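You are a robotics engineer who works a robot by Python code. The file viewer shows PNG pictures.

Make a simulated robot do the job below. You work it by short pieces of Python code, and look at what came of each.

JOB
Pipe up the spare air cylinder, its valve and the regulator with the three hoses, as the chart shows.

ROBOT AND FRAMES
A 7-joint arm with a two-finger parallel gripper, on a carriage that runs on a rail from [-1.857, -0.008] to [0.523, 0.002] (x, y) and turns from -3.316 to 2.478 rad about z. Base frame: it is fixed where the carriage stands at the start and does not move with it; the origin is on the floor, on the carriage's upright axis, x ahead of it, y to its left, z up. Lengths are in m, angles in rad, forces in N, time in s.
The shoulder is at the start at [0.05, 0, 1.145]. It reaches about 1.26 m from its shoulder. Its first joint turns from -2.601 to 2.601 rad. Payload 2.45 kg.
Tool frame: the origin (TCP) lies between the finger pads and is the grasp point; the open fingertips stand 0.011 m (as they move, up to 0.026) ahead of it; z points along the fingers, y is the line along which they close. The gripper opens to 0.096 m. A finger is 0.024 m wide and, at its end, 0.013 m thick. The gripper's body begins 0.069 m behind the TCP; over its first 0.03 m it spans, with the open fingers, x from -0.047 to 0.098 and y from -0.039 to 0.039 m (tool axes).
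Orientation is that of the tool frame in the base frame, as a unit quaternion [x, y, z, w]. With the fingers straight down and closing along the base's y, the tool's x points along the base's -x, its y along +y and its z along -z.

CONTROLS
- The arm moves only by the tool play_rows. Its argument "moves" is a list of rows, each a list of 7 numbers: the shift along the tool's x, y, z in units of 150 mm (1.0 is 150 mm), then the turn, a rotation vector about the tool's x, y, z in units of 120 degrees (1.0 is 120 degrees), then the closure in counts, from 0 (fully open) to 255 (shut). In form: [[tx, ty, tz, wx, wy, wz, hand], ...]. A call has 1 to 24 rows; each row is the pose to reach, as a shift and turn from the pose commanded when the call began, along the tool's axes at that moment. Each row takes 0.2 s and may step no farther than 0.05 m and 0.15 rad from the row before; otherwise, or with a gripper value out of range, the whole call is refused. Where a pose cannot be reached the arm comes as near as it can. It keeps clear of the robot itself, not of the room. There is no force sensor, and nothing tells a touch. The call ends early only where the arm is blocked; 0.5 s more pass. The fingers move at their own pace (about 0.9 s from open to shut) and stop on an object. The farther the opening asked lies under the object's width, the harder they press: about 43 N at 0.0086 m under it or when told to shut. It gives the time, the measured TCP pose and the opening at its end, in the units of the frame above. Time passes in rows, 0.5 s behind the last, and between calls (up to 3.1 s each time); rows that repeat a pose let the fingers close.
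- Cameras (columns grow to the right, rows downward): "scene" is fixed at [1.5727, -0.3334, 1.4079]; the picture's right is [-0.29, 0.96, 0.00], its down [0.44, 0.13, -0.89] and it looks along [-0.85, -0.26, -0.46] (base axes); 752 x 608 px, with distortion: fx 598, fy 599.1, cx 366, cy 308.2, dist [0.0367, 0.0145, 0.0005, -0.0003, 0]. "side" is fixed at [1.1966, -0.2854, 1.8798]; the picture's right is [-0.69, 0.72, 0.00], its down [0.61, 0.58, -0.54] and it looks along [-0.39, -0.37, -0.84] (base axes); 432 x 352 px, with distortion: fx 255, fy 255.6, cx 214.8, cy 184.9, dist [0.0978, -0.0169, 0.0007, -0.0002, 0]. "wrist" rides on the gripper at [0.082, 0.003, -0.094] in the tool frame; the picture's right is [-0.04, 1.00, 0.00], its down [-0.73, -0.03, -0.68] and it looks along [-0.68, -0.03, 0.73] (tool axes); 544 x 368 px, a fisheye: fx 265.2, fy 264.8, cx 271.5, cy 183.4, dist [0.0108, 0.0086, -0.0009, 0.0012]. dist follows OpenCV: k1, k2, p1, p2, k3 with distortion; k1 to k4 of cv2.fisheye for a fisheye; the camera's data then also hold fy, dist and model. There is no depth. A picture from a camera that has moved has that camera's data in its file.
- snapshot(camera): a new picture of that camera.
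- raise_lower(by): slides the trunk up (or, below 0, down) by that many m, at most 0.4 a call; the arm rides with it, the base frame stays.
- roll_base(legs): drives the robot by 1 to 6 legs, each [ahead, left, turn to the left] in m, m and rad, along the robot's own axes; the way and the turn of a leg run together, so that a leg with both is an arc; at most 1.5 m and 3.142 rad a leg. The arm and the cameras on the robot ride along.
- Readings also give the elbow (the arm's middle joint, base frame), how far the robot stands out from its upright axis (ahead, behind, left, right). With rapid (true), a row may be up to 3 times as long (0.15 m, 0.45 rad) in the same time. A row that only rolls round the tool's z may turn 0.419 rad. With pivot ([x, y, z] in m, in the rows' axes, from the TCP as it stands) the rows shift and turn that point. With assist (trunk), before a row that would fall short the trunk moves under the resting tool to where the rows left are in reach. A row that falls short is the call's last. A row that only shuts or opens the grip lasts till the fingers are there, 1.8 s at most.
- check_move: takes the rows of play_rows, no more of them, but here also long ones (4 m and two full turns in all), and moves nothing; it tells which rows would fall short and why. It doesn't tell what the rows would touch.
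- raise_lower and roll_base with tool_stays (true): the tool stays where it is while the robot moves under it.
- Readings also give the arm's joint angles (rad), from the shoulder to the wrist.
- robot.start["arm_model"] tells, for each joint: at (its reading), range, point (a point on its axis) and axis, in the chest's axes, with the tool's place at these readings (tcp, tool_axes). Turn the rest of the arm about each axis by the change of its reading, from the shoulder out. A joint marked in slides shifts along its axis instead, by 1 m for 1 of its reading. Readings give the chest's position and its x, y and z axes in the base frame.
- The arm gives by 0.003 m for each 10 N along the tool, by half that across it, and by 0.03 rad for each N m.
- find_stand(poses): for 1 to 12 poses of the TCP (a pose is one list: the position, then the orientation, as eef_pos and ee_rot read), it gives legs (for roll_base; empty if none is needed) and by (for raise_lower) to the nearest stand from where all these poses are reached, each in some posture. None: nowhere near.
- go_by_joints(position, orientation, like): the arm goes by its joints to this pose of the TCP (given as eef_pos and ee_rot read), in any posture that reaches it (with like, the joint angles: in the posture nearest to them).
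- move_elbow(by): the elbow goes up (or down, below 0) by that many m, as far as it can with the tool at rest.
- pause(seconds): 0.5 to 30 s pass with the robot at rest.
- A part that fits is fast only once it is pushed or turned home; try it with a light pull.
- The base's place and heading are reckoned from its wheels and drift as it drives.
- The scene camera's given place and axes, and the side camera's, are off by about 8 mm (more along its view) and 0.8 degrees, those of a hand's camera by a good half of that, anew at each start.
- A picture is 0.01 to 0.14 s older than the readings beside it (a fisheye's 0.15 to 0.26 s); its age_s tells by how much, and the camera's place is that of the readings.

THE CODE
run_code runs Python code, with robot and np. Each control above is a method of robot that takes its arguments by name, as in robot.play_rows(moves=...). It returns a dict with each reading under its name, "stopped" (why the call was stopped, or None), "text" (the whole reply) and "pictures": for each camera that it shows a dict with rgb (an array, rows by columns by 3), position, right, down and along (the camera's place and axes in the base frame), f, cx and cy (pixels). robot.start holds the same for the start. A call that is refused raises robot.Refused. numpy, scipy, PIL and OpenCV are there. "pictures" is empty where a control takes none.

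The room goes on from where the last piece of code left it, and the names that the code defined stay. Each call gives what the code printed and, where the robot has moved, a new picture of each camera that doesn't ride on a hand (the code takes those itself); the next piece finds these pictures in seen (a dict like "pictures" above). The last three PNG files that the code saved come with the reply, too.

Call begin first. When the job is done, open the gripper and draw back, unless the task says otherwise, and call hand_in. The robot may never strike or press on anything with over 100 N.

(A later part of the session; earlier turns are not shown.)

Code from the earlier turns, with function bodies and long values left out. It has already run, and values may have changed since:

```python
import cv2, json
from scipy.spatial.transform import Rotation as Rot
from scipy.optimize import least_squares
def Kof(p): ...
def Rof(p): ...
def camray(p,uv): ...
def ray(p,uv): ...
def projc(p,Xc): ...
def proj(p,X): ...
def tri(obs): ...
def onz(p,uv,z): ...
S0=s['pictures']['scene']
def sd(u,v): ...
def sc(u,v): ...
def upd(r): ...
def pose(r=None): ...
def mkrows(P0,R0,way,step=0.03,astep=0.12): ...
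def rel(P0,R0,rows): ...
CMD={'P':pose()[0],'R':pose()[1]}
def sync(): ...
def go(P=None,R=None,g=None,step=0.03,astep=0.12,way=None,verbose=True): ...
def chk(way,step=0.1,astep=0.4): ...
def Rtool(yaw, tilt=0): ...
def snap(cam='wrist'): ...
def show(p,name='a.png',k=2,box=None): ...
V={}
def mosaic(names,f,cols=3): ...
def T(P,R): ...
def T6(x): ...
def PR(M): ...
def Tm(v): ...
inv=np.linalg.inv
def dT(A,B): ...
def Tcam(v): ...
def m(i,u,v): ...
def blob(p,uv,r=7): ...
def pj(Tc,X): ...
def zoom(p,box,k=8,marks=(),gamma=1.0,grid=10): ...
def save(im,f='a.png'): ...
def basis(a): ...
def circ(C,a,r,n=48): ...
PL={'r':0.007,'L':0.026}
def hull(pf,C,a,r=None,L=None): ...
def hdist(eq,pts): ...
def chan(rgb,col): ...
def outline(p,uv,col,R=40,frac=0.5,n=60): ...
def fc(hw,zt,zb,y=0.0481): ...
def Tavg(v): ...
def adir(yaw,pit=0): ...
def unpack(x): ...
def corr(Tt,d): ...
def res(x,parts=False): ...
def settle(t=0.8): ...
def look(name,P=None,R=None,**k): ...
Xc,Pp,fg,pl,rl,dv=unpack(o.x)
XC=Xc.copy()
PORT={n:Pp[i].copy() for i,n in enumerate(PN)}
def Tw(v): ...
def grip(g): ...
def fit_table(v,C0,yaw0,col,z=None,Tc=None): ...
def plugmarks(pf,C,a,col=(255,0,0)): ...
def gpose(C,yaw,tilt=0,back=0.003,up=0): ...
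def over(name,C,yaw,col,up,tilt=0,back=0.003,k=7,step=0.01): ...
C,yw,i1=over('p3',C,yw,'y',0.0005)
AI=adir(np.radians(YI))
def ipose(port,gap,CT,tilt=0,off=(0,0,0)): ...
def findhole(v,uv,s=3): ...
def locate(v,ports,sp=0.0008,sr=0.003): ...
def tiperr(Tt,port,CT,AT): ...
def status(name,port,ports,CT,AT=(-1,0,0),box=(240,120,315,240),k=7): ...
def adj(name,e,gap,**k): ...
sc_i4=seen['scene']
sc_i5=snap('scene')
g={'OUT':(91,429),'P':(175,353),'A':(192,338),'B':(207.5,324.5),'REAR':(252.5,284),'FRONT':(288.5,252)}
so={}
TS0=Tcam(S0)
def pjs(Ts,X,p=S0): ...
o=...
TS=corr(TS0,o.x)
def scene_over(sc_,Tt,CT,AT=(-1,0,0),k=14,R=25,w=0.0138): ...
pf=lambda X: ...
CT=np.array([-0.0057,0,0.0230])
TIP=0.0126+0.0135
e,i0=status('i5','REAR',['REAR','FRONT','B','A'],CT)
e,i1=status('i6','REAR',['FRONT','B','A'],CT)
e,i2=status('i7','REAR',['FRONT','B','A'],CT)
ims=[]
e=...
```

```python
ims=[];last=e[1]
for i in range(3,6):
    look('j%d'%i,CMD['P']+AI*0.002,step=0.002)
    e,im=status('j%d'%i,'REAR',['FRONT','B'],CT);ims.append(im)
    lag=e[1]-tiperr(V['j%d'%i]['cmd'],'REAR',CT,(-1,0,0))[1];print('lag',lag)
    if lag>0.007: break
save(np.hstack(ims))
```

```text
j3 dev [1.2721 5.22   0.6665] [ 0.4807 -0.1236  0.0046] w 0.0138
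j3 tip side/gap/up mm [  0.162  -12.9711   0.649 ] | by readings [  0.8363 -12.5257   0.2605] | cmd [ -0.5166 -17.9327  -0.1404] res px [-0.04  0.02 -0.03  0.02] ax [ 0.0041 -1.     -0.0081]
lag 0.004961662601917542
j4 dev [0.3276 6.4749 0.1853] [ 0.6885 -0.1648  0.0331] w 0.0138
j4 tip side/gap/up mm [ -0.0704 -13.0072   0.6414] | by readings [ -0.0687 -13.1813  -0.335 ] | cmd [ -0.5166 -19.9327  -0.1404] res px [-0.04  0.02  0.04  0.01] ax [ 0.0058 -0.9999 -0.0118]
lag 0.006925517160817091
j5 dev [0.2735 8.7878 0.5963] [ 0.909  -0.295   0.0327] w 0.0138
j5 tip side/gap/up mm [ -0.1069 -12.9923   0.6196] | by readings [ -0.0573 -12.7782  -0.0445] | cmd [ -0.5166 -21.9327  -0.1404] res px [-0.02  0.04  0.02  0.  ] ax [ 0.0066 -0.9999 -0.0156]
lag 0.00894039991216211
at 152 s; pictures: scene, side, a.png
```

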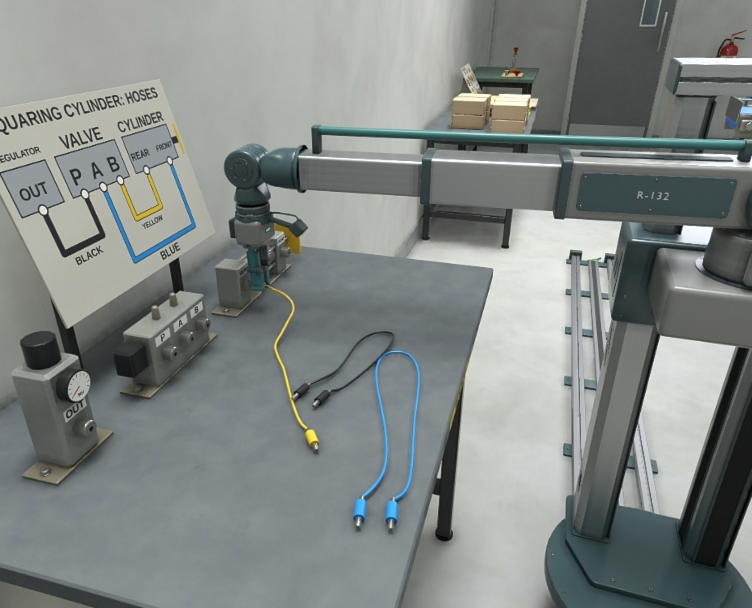

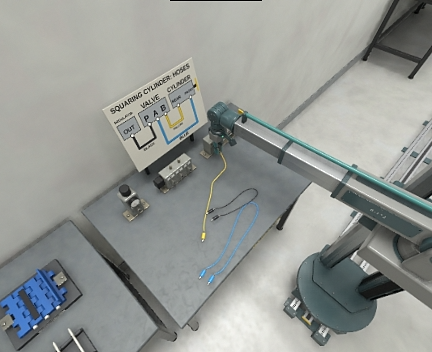

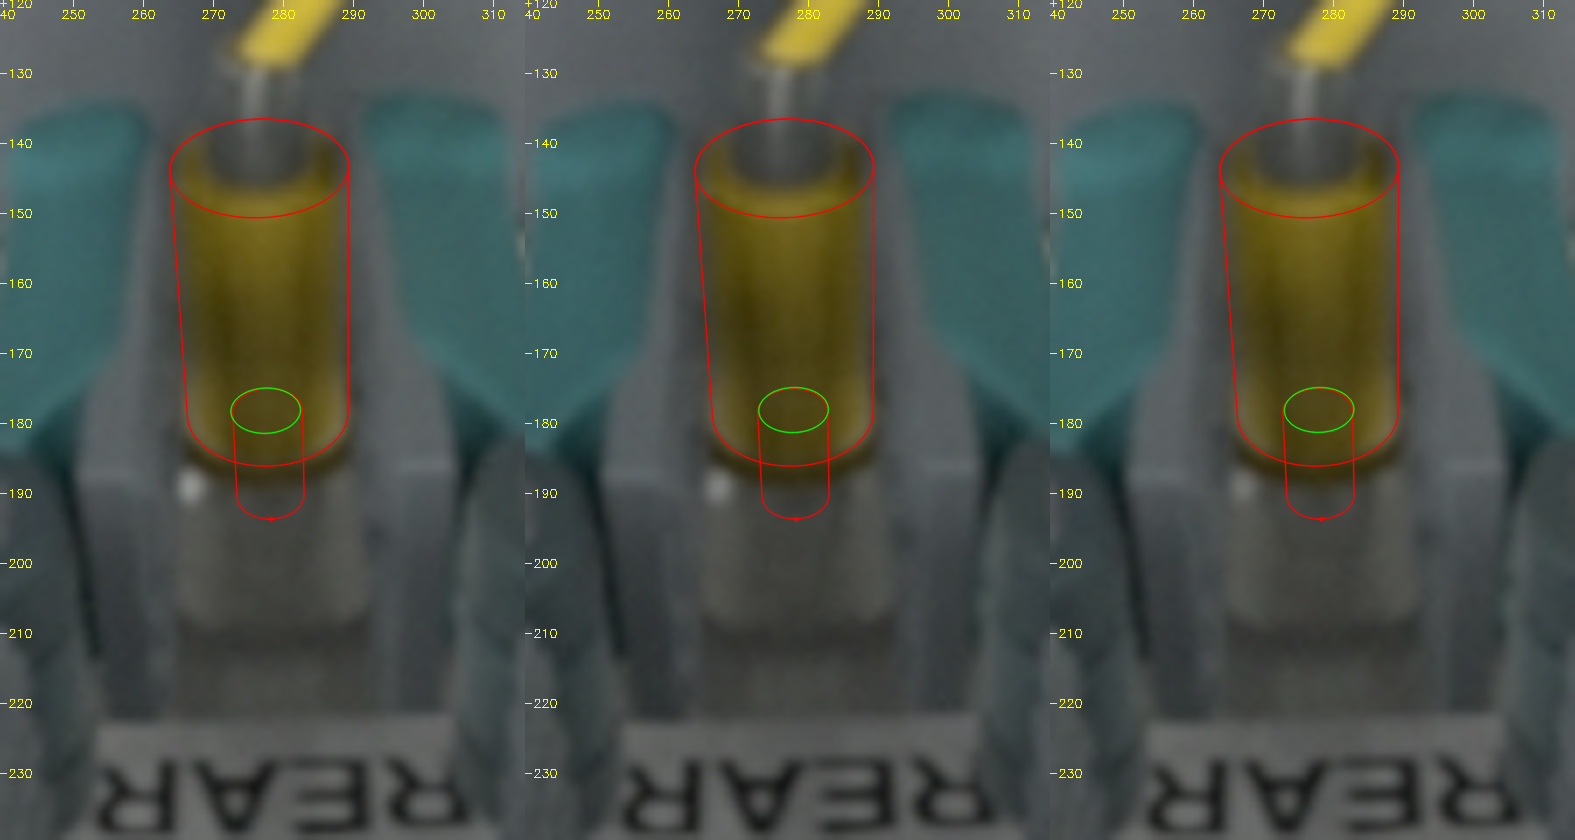

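```python
def cmdgap(port,CT,AT=(-1,0,0)): return tiperr(T(CMD['P'],CMD['R']),port,CT,AT)[1]
def togap(name,port,gap,CT,AT=(-1,0,0),step=0.003): return look(name,CMD['P']+AI*(cmdgap(port,CT,AT)-gap),step=step)
togap('k0','REAR',-0.013,CT);e,i0=status('k0','REAR',['FRONT','B'],CT)
togap('k1','REAR',-0.0100,CT);e,i1=status('k1','REAR',['FRONT','B'],CT)
save(np.hstack([i0,i1]))
```

```text
k0 dev [ 0.2536 -0.444   0.1879] [-0.0981 -0.0784  0.0499] w 0.0138
k0 tip side/gap/up mm [  0.0372 -13.0256   0.6923] | by readings [ -0.2063 -13.4847   0.1022] | cmd [ -0.5166 -13.      -0.1404] res px [-0.03 -0.02  0.05  0.02] ax [ 0.0056 -1.      0.0017]
k1 dev [ 0.5854 -3.1833 -0.2449] [-0.4177 -0.1591  0.0914] w 0.0138
k1 tip side/gap/up mm [ -0.0239 -13.002    0.6949] | by readings [  0.1657 -13.3534  -0.1522] | cmd [ -0.5166 -10.      -0.1404] res px [-0.06 -0.    0.03  0.02] ax [ 0.0057 -1.      0.0074]
at 155 s; pictures: scene, side, a.png
```

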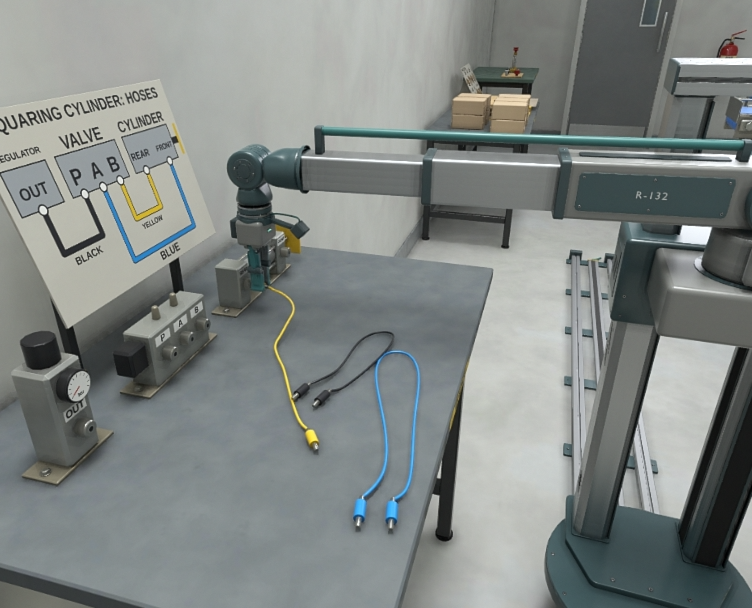

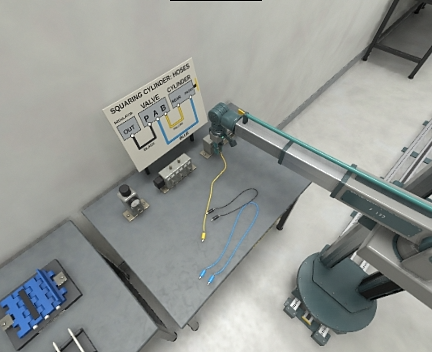

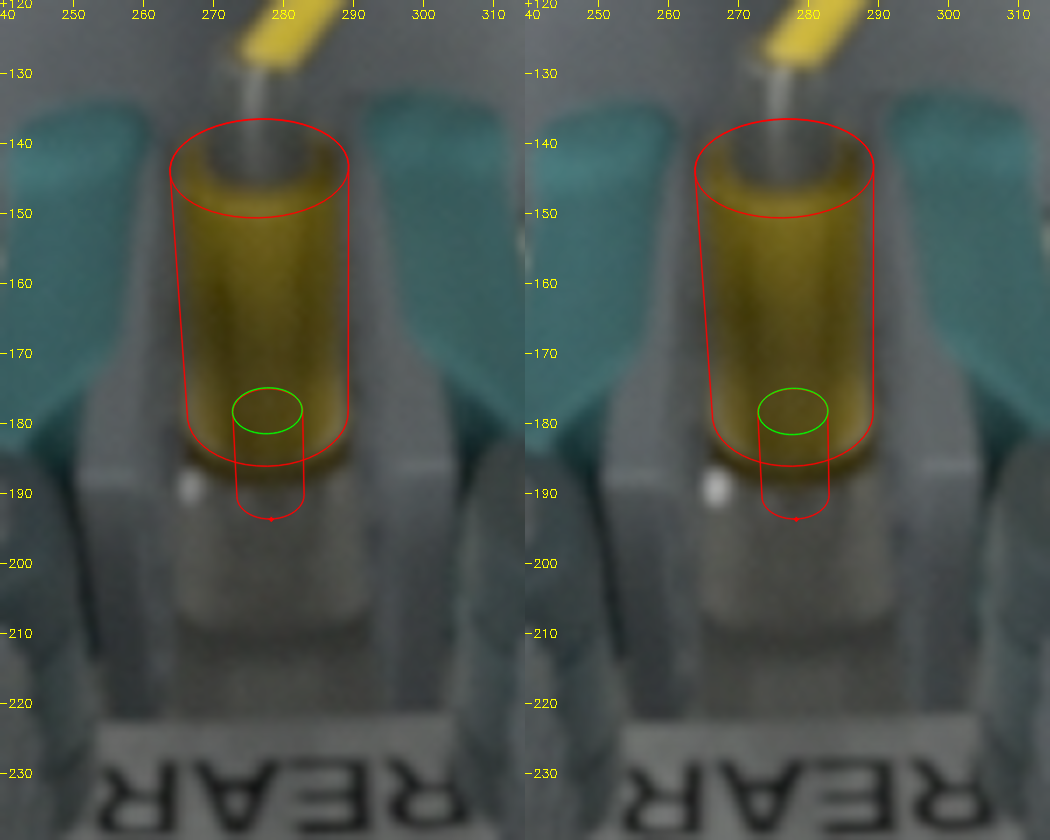

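```python
togap('k2','REAR',-0.013,CT);grip(185)
v=look('k3',CMD['P']+[0,0.002,0.04],step=0.01);show(v,'a.png',2)
ZP=0.8546;TABLE=0.8476
for n in ['p1','p2','p3']:
    C2,y2,ct,e=fit_table(V[n],C,36,'y');print(n,C2,y2,e,(inv(Tavg(V[n]))@np.r_[C2,1])[:3]*1e3)
sc_=snap('scene')
def s_onz(uv,z=ZP):
    d=TS[:3,:3]@camray(S0,uv)[0];return TS[:3,3]+d*(z-TS[2,3])/d[2]
print('y1 orig',s_onz((198.5,496.5)))
C=s_onz((311.5,440));a=s_onz((316,451))-s_onz((307,430));yw=np.degrees(np.arctan2(a[1],a[0]));print(C,yw)
go(CMD['P']+[0,0.03,0.02]);go([C[0],C[1],0.96],Rtool(yw))
v=look('q0',[C[0],C[1],0.93],Rtool(yw));show(v,'b.png',2)
```

```text
k2 dev [ 0.6598 -0.5614 -0.1106] [-0.2844 -0.0756 -0.0121] w 0.0138
grip 185 0.0262
k3 dev [-0.9303 -0.1397  0.0806] [0.2815 0.0077 0.0185] w 0.0262
p1 [ 1.0926 -0.693   0.8546] 36.347885024476525 0.673022351791725 [-5.515   0.2884 43.1255]
p2 [ 1.0931 -0.6924  0.8546] 36.54295012406609 0.5796848351153533 [-5.9729 -0.3633 24.9342]
p3 [ 1.0925 -0.6926  0.8546] 36.83699760931982 0.6208755870462089 [-5.6685 -0.4106 23.6765]
y1 orig [ 1.0912 -0.6951  0.8546]
[ 0.9503 -0.6007  0.8546] 36.96725600465226
t 160.8 pos [ 0.5961 -0.815   0.9856] err mm [ 0.5112 -0.4647  0.1736] rot err deg [ 0.2433 -0.0804  0.0242] w 0.0262
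t 165.1 pos [ 0.9511 -0.5966  0.9582] err mm [ 0.7776  4.1363 -1.8   ] rot err deg [0.     0.     0.1201] w 0.0262
q0 dev [-0.4179  1.6424 -0.2848] [-0.0269 -0.1555  0.0647] w 0.0262
at 167 s; pictures: scene, side, a.png, b.png
```

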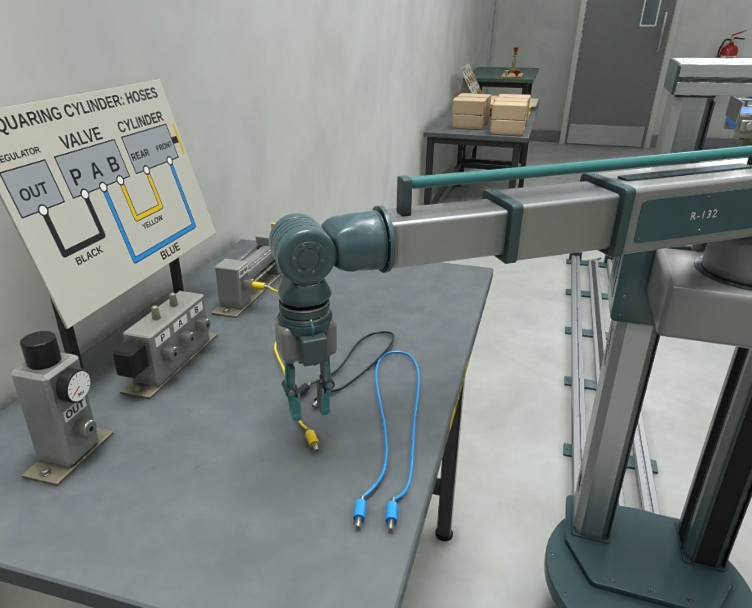

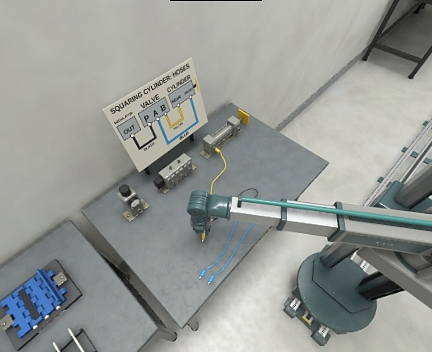

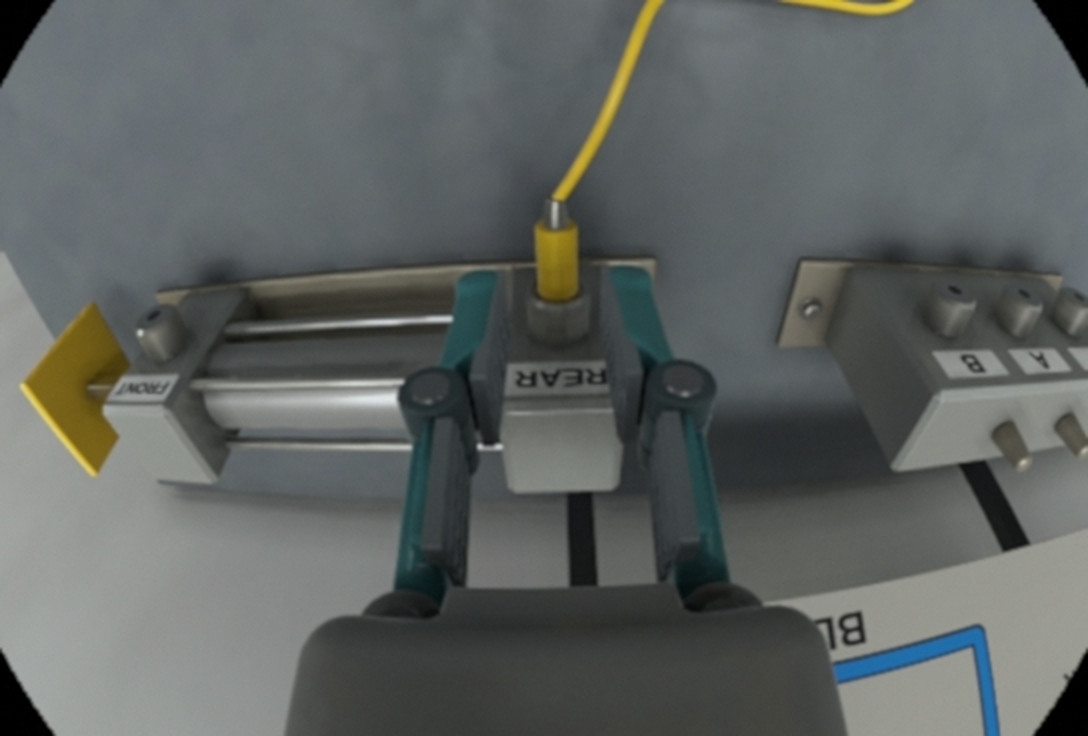

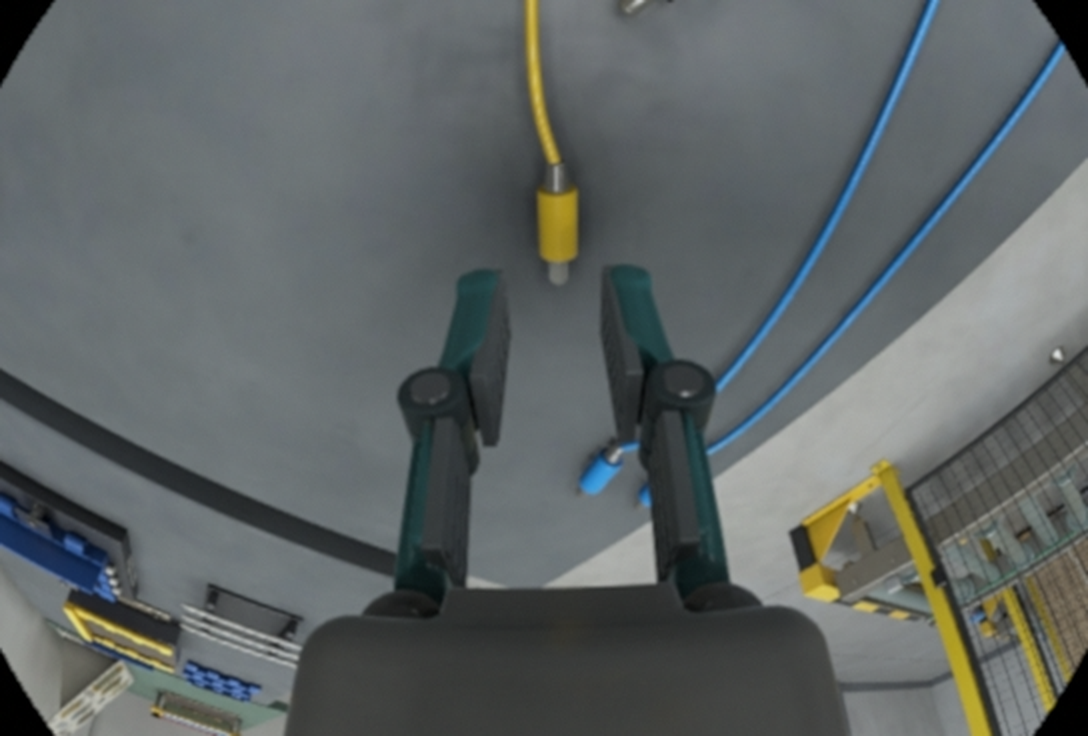

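```python
def gpose(C,yaw,tilt=0,back=0.004,up=0):
    R=Rtool(yaw,tilt);t=np.radians(tilt);a=adir(np.radians(yaw))
    low=0.0258*np.cos(t)+0.0115*abs(np.sin(t))
    P=np.array(C)-a*(back+0.0212*np.sin(t));P[2]=TABLE+0.0028+low+up
    return P,R
def over(name,C,yaw,col,up,tilt=0,back=0.004,k=6,step=0.01):
    P,R=gpose(C,yaw,tilt,back,up);v=look(name,P,R,step=step)
    C2,y2,ct,e=fit_table(v,C,yaw,col);Tt=Tavg(v)
    print('  plug',C2,round(y2,1),'rms',round(e,2),'in tool mm',(inv(Tt)@np.r_[C2,1])[:3]*1e3)
    return C2,y2,zoom(v,(235,90,320,210),k,[(ct,(0,255,0))]+plugmarks(lambda X:pj(Tw(v),X),C2,adir(np.radians(y2))),0.8)
C,yw,ct,e=fit_table(V['q0'],C,yw,'y');print(C,yw,e)
C,yw,i1=over('q1',C,yw,'y',0.015)
C,yw,i2=over('q2',C,yw,'y',0.0)
save(np.hstack([i1,i2]))
```

```text
[ 0.9482 -0.598   0.8546] 36.22529734834313 0.7479498873851309
q1 dev [-0.2799 -0.8514  0.9704] [-0.003  -0.1001  0.2133] w 0.0262
  plug [ 0.9486 -0.5985  0.8546] 35.7 rms 0.55 in tool mm [-4.6601 -0.1168 37.577 ]
q2 dev [1.7497 0.1556 0.7782] [-0.0279 -0.1646  0.3001] w 0.0262
  plug [ 0.949  -0.5986  0.8546] 35.6 rms 0.74 in tool mm [-2.7198  0.6283 22.3826]
at 170 s; pictures: scene, side, a.png
```

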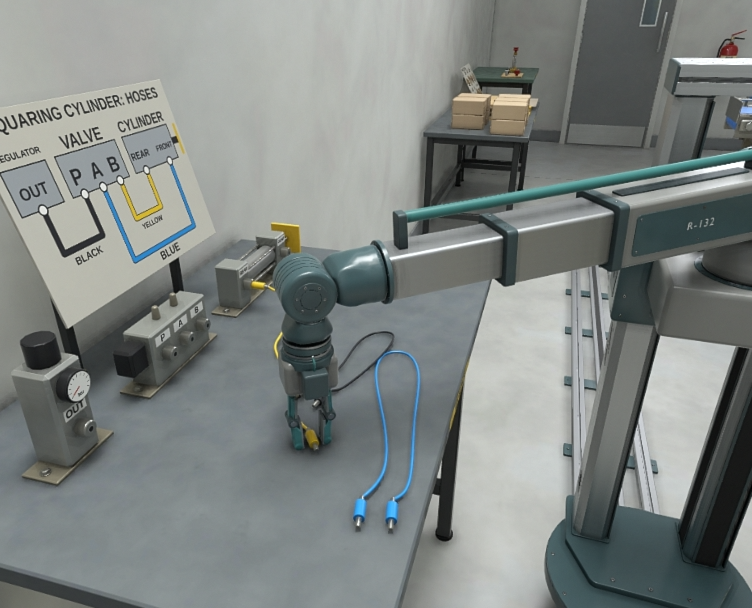

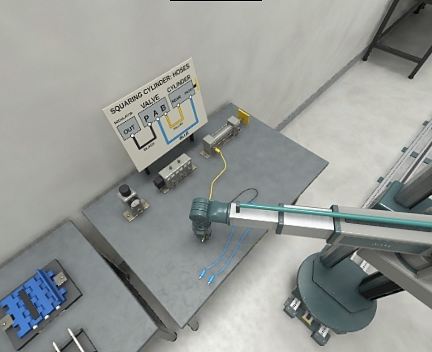

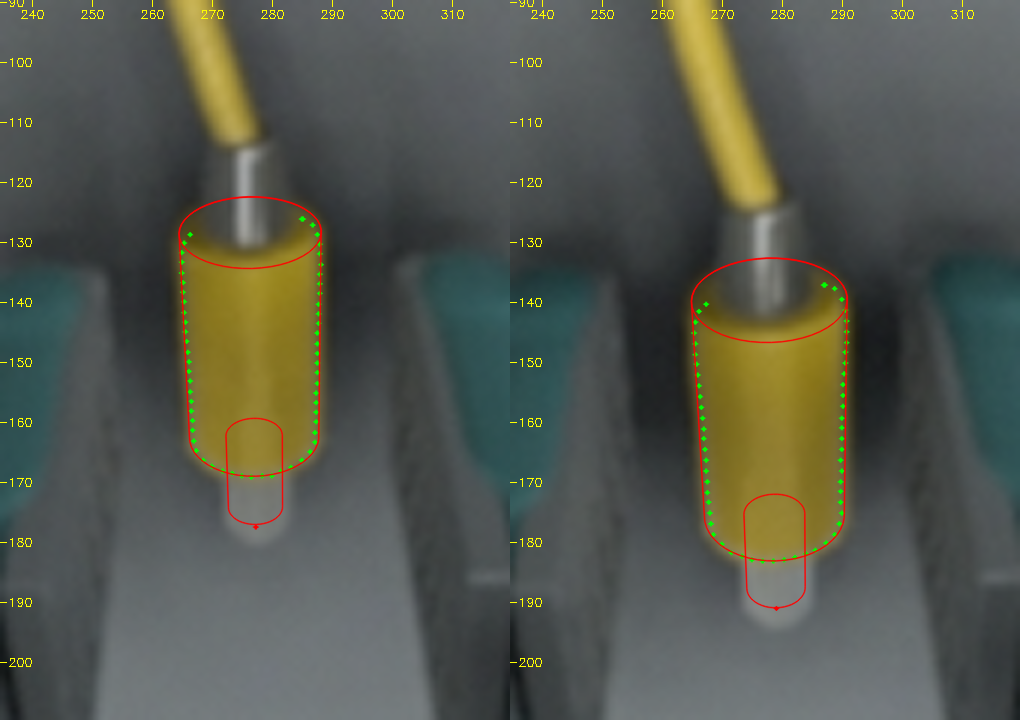

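```python
def intool(v,C,yaw,col):
    Tt=Tavg(v);Tm_=T((Tt[:3,3]+v['cmd'][:3,3])/2,Rot.from_matrix([Tt[:3,:3],v['cmd'][:3,:3]]).mean())
    C2,y2,_,_=fit_table(v,C,yaw,col,Tc=Tm_@XC)
    ct=(inv(Tm_)@np.r_[C2,1])[:3];at=Tm_[:3,:3].T@adir(np.radians(y2));ct[1]=0;at[1]=0;return ct,at/np.linalg.norm(at)
CT,AT=intool(V['q2'],C,yw,'y');print(CT,AT)
grip(255)
look('q3',CMD['P']+[0,0,0.03],step=0.01)
go(way=[([0.945,-0.62,0.95],Rtool(30),255),([0.91,-0.73,0.96],Rtool(-40),255),([0.84,-0.78,0.96],Rtool(-80),255),([0.76,-0.785,0.95],Rtool(-90),255)],step=0.02)
P,R=ipose('B',0.03,CT)
v=look('m1',P,R,step=0.015);show(v,'b.png',2)
e,i1=status('m1','B',['P','A','B','FRONT'],CT,AT)
save(np.hstack([zoom(V[n],(240,120,315,240),7,plugmarks(lambda X:pj(XC,X),CT,AT),0.75) for n in['q2','q3']]+[i1]))
```

```text
[-0.0024  0.      0.022 ] [-1.     0.     0.001]
grip 255 0.0139
q3 dev [ 0.2005  1.312  -1.2667] [-0.0025 -0.1098 -0.174 ] w 0.0136
t 180.2 pos [ 0.7624 -0.7838  0.9514] err mm [2.4 1.2 1.4] rot err deg [0.1621 0.1621 0.1621] w 0.0143
m1 dev [1.5583 1.046  0.0413] [ 0.1088  0.1826 -0.0851] w 0.0143
m1 tip side/gap/up mm [ 1.1575 30.3096  0.7488] | by readings [ 1.4514 31.0801 -0.0399] | cmd [ 0.     30.     -0.0269] res px [-0.02  0.02  0.02  0.   -0.01  0.05] ax [ 0.0032 -1.     -0.0021]
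at 182 s; pictures: scene, side, b.png, a.png
```

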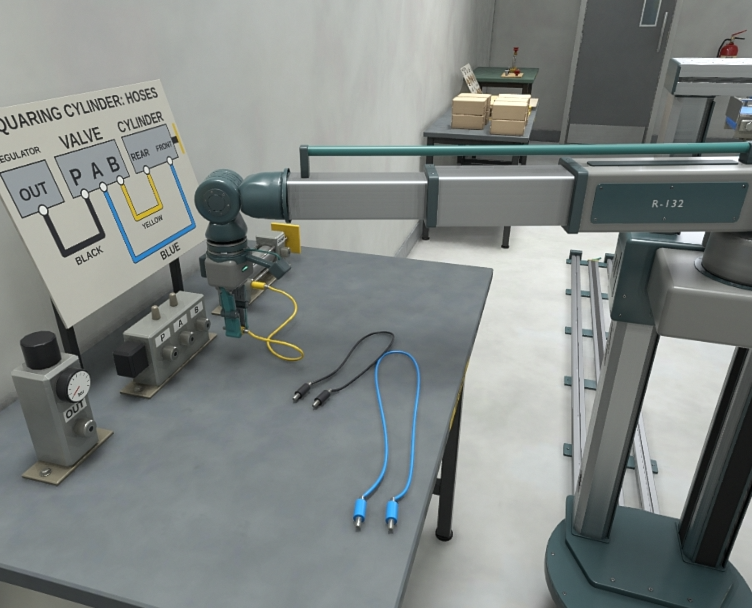

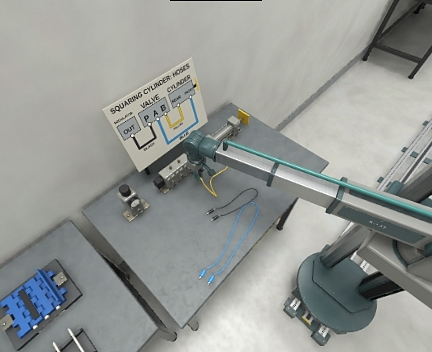

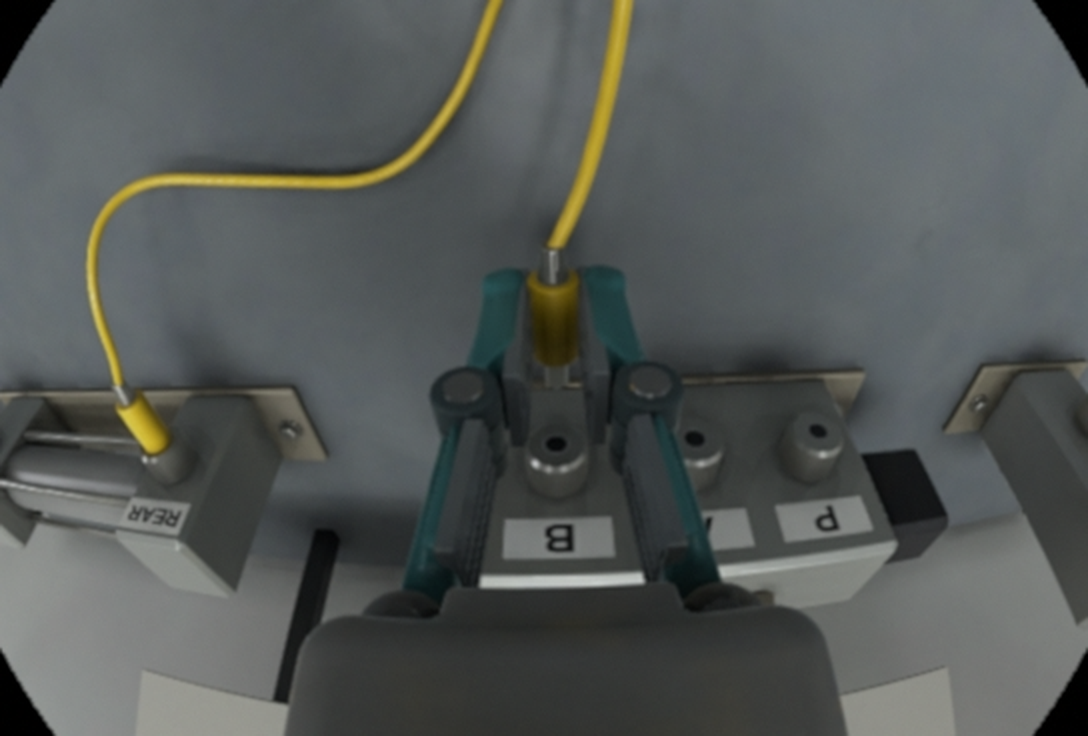

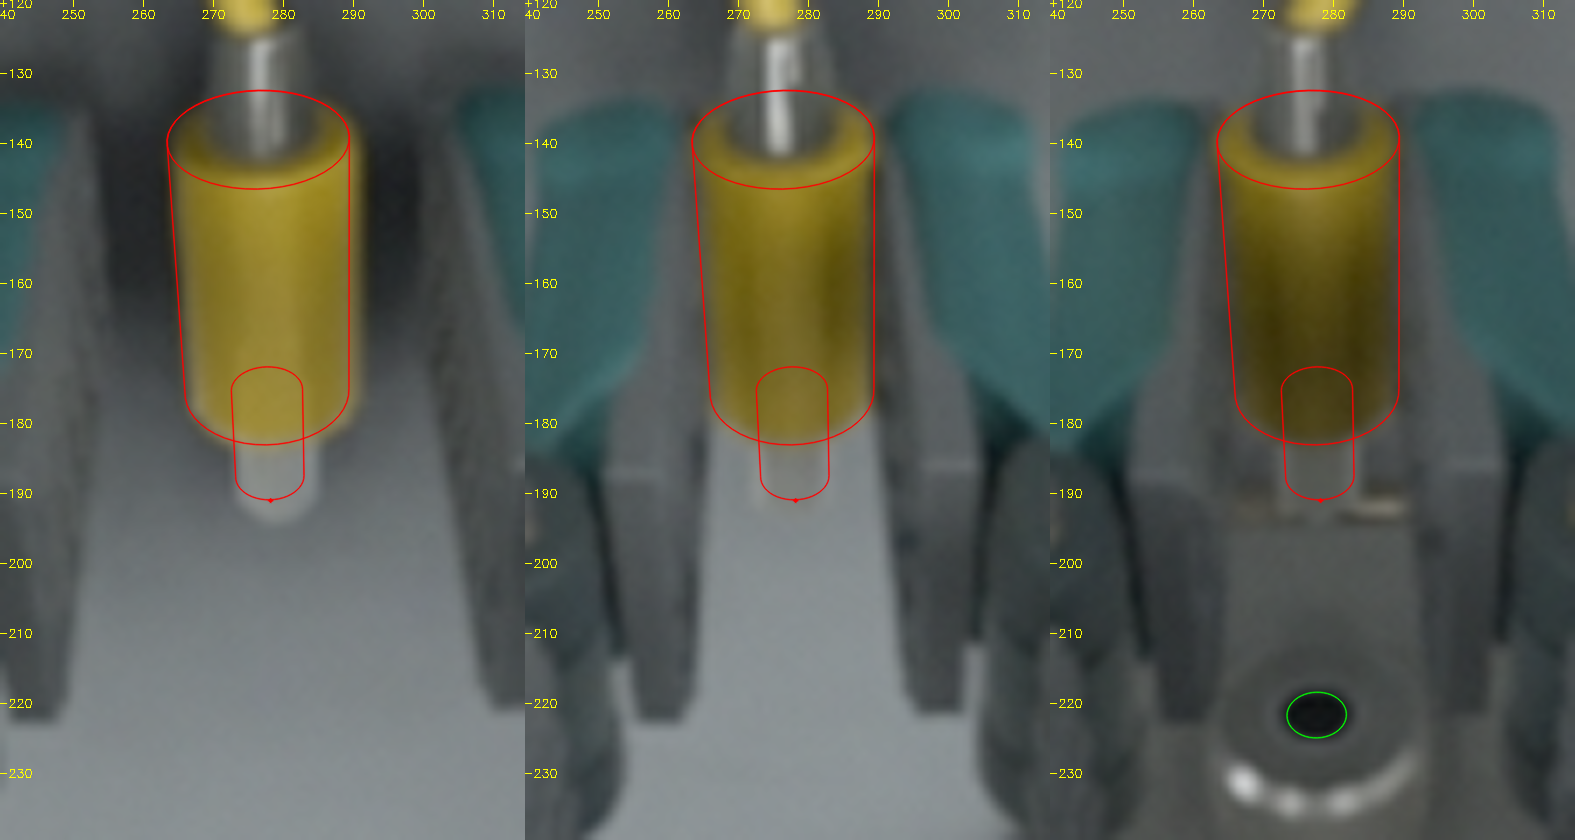

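```python
def lagof(name,e,port,CT,AT): return e[1]-tiperr(V[name]['cmd'],port,CT,AT)[1]
def approach(tag,port,others,e,CT,AT,box=(240,120,315,240)):
    ims=[]
    adj(tag+'a',e*[.8,1,.8],0.010);e,im=status(tag+'a',port,others+[port],CT,AT,box);ims.append(im)
    adj(tag+'b',e*[.6,1,.6],0.003,step=0.003);e,im=status(tag+'b',port,others,CT,AT,box);ims.append(im)
    if max(abs(e[0]),abs(e[2]))<0.0012:
        adj(tag+'c',e*[.6,1,.6],-0.003,step=0.002);e,im=status(tag+'c',port,others,CT,AT,box);ims.append(im)
        print('lag',lagof(tag+'c',e,port,CT,AT))
    save(np.hstack(ims));return e
e=approach('m2','B',['P','A'],e,CT,AT)
```

```text
m2a dev [1.0377 0.1285 0.5712] [ 0.0877  0.1934 -0.1361] w 0.0135
m2a tip side/gap/up mm [ 0.3171  9.3635 -0.2111] | by readings [-0.0295  9.8478 -0.0986] | cmd [-0.926   9.6904 -0.6259] res px [-0.07  0.02  0.02 -0.09  0.06  0.09] ax [ 0.003  -1.     -0.0025]
m2b dev [ 1.8322  0.8122 -0.0662] [ 0.1305  0.2034 -0.1334] w 0.0135
m2b tip side/gap/up mm [-0.1701  3.5038 -0.5246] | by readings [ 0.5758  4.1803 -0.6306] | cmd [-1.1163  3.3269 -0.4993] res px [-0.05 -0.01 -0.    0.04] ax [ 0.0021 -1.     -0.0031]
m2c dev [0.8011 1.1773 0.2613] [ 0.1307  0.1736 -0.0476] w 0.0135
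m2c tip side/gap/up mm [-0.1312 -2.5183  0.1384] | by readings [-0.2972 -1.9532  0.0115] | cmd [-1.0143 -3.1769 -0.1845] res px [-0.09  0.03  0.08  0.  ] ax [ 0.0036 -1.     -0.0031]
lag 0.0006585968585170227
at 188 s; pictures: scene, side, a.png
```

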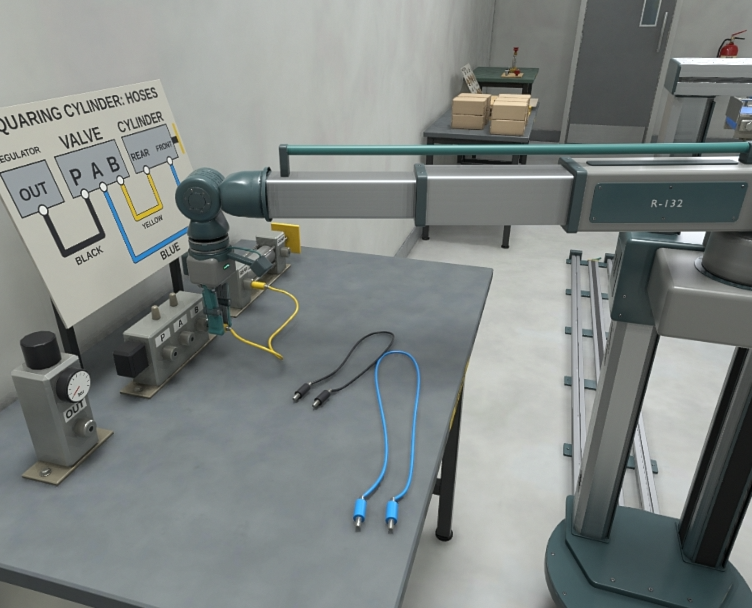

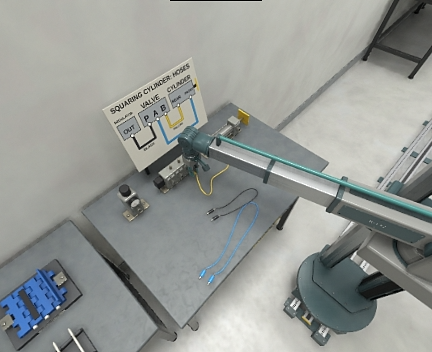

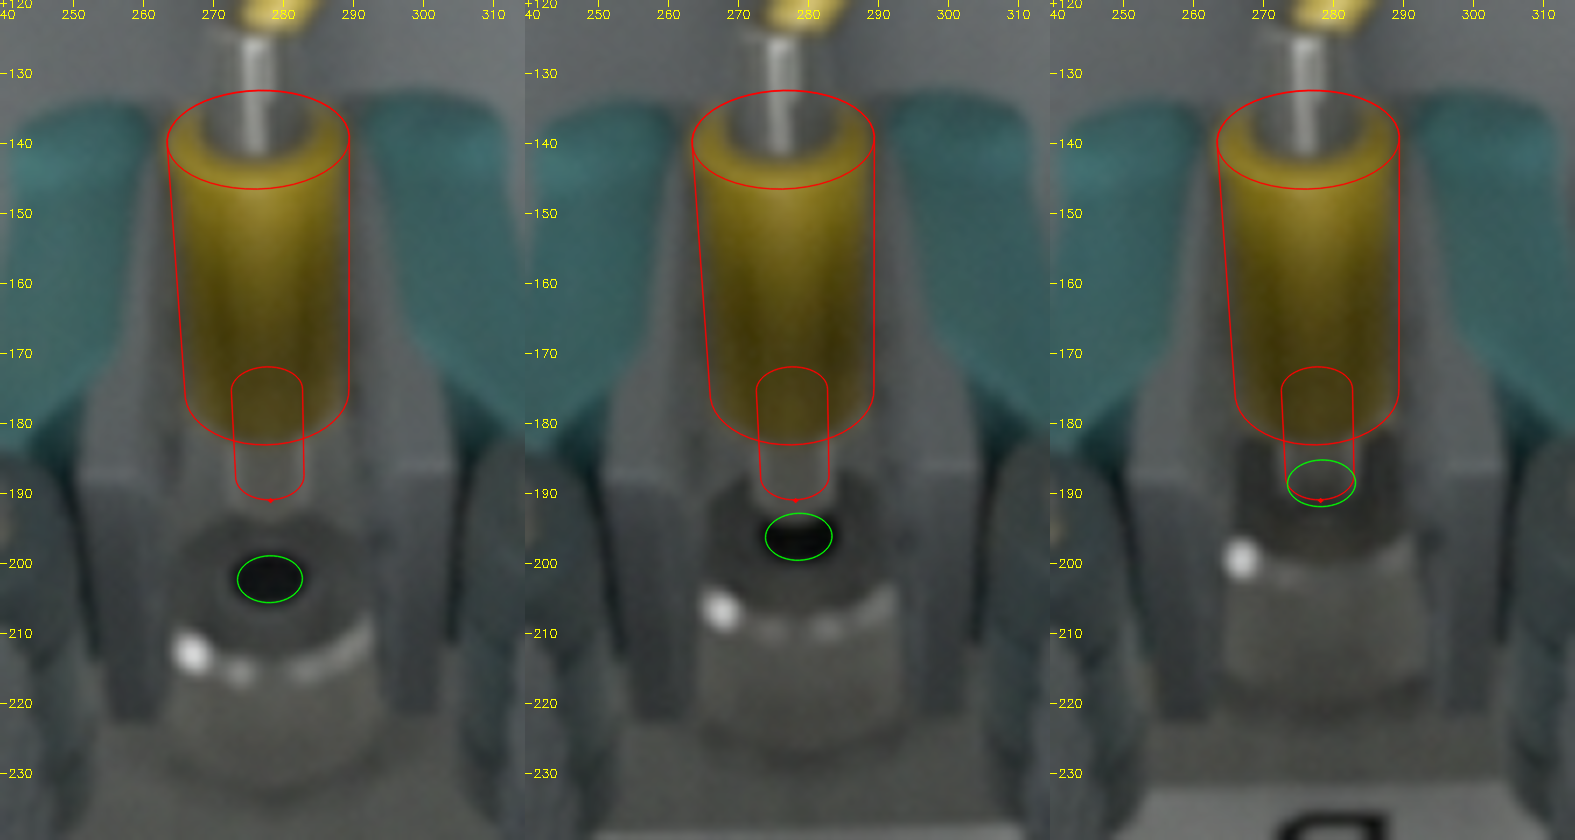

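```python
def push(tag,port,others,CT,AT,box=(240,120,315,240)):
    ims=[];prev=None
    for i,gp in enumerate([-0.008,-0.012,-0.015,-0.0175,-0.0195,-0.021,-0.0225]):
        n=tag+str(i);togap(n,port,gp,CT,AT,step=0.002);e,im=status(n,port,others,CT,AT,box);lag=lagof(n,e,port,CT,AT);print('   lag',round(lag*1e3,1))
        if prev is not None and abs(e[1]-prev)<0.0004 and e[1]<-0.011: break
        if lag>0.0075: break
        prev=e[1]
    ims.append(im);home=e[1]
    togap(tag+'n',port,home,CT,AT);e,im=status(tag+'n',port,others,CT,AT,box);ims.append(im)
    togap(tag+'p',port,home+0.003,CT,AT);e,im=status(tag+'p',port,others,CT,AT,box);ims.append(im)
    print('HOME',home,'under pull',e[1]);togap(tag+'r',port,home,CT,AT)
    save(np.hstack(ims));return home,e
home,e=push('m3','B',['P','A'],CT,AT)
```

```text
m30 dev [ 1.2557  2.1425 -0.3127] [ 0.3379  0.0874 -0.0329] w 0.0135
m30 tip side/gap/up mm [ 0.1411 -6.0379 -0.4723] | by readings [ 0.2033 -5.7335 -0.665 ] | cmd [-1.0143 -8.     -0.1845] res px [-0.01 -0.    0.01  0.02] ax [ 0.0044 -1.     -0.0068]
   lag 2.0
m31 dev [0.9964 4.4037 1.0279] [0.4173 0.0408 0.0161] w 0.0135
m31 tip side/gap/up mm [-0.0935 -7.5172  0.1294] | by readings [-0.0017 -7.4403  0.6364] | cmd [ -1.0143 -12.      -0.1845] res px [-0.1   0.04  0.08 -0.05] ax [ 0.0048 -1.     -0.0084]
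   lag 4.5
m32 dev [1.1831 5.8098 0.1003] [ 0.7384 -0.1016  0.2441] w 0.0135
m32 tip side/gap/up mm [ 0.137  -9.2376 -0.2913] | by readings [ 0.3609 -8.9103 -0.4491] | cmd [ -1.0143 -15.      -0.1845] res px [-0.01  0.04 -0.01 -0.01] ax [ 0.0089 -0.9999 -0.0138]
   lag 5.8
m33 dev [1.2991 4.9763 0.3682] [ 0.5749 -0.0757  0.1487] w 0.0135
m33 tip side/gap/up mm [  0.0567 -12.7451  -0.1629] | by readings [  0.415  -12.3082  -0.1008] | cmd [ -1.0143 -17.5     -0.1845] res px [-0.05  0.03  0.02 -0.01] ax [ 0.007  -0.9999 -0.0109]
   lag 4.8
m34 dev [ 1.7311  6.3345 -1.1387] [ 0.5803 -0.0574  0.1643] w 0.0135
m34 tip side/gap/up mm [  0.3547 -13.903   -0.7311] | by readings [  0.8548 -12.9502  -1.6105] | cmd [ -1.0143 -19.5     -0.1845] res px [ 0.05  0.04 -0.07  0.03] ax [ 0.0073 -0.9999 -0.0107]
   lag 5.6
m35 dev [ 1.0636  7.4828 -0.5235] [ 0.8018 -0.0646  0.1082] w 0.0135
m35 tip side/gap/up mm [  0.1796 -13.6702  -0.5021] | by readings [  0.1687 -13.212   -1.1043] | cmd [ -1.0143 -21.      -0.1845] res px [ 0.04  0.03 -0.03  0.02] ax [ 0.0067 -0.9999 -0.0148]
   lag 7.3
m3n dev [ 0.6682  0.7742 -0.8515] [ 0.1424  0.0436 -0.064 ] w 0.0135
m3n tip side/gap/up mm [  0.0948 -13.5335  -0.3035] | by readings [ -0.3903 -12.8446  -1.1069] | cmd [ -1.0143 -13.6702  -0.1845] res px [-0.    0.01  0.03  0.05] ax [ 0.0037 -1.     -0.0032]
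m3p dev [ 0.5135 -2.2864 -1.1784] [-0.2938 -0.0448 -0.0265] w 0.0135
m3p tip side/gap/up mm [  0.1659 -13.5543  -0.3285] | by readings [ -0.5094 -13.0719  -1.2164] | cmd [ -1.0143 -10.6702  -0.1845] res px [ 0.02 -0.01  0.02  0.06] ax [ 0.0047 -1.      0.0044]
HOME -0.01367022306296614 under pull -0.013554330443287549
m3r dev [ 0.6213  1.1096 -0.8973] [-0.0184 -0.0469  0.0731] w 0.0135
at 201 s; pictures: scene, side, a.png
```

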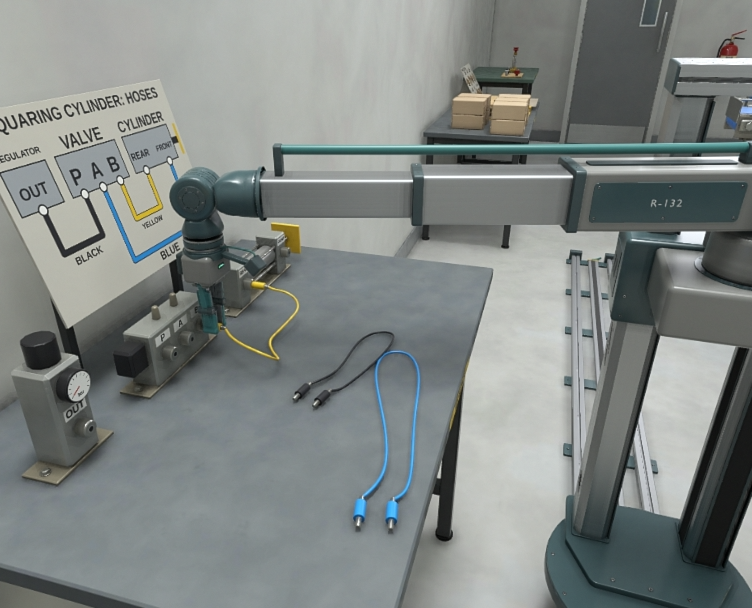

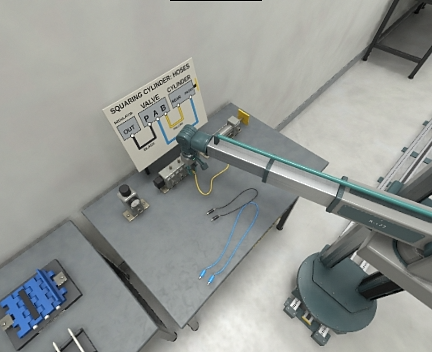

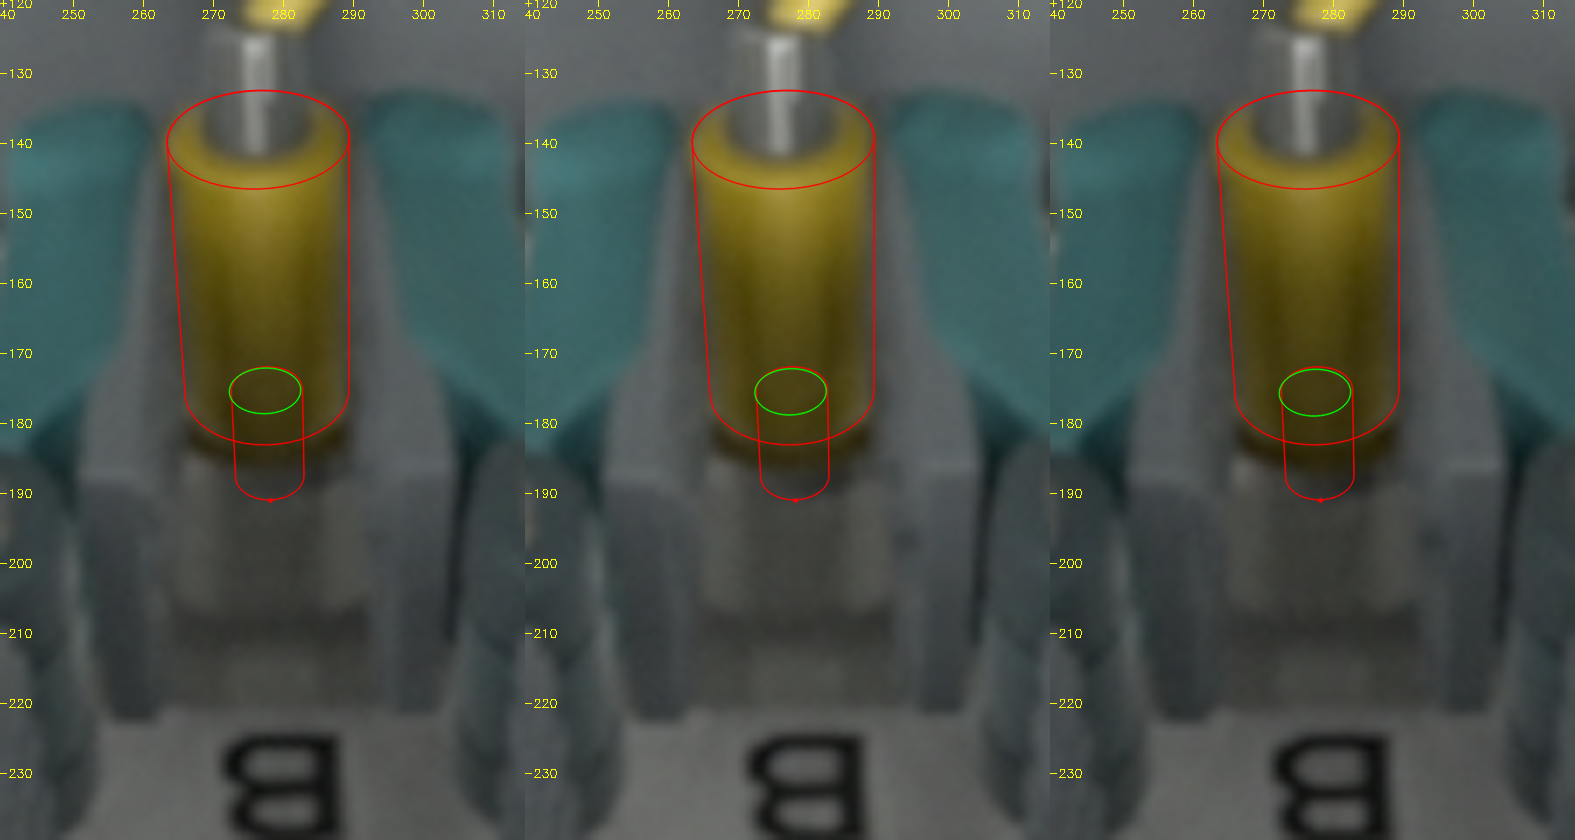

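```python
grip(185)
v=look('m4',CMD['P']+[0,0.002,0.04],step=0.01);show(v,'a.png',2)
K1=s_onz((300.5,391));a=s_onz((294,398))-s_onz((307,384.5));yk1=np.degrees(np.arctan2(a[1],a[0]))
K2=s_onz((321.5,398.5));a=s_onz((315.5,405))-s_onz((329,391));yk2=np.degrees(np.arctan2(a[1],a[0]));print(K1,yk1,K2,yk2)
go(CMD['P']+[0,0.03,0.01]);go([K1[0],K1[1],0.96],Rtool(yk1))
v=look('r0',[K1[0],K1[1],0.915],Rtool(yk1));show(v,'b.png',3)
```

```text
grip 185 0.0264
m4 dev [-1.0021  0.4344  0.9172] [-0.0243 -0.1376  0.1104] w 0.0264
[ 0.8447 -0.6615  0.8546] -7.659645021639889 [ 0.8537 -0.6225  0.8546] -9.668240135324398
t 205.6 pos [ 0.7699 -0.8162  0.9754] err mm [-0.2958  1.1593  0.9512] rot err deg [-0.0808 -0.0813  0.0242] w 0.0264
t 208.6 pos [ 0.8451 -0.6599  0.9593] err mm [ 0.4446  1.5968 -0.7   ] rot err deg [-0.1143  0.0077  0.0925] w 0.0264
r0 dev [ 1.1476 -0.1966  1.7541] [-0.1604  0.0776  0.0013] w 0.0264
at 210 s; pictures: scene, side, a.png, b.png
```

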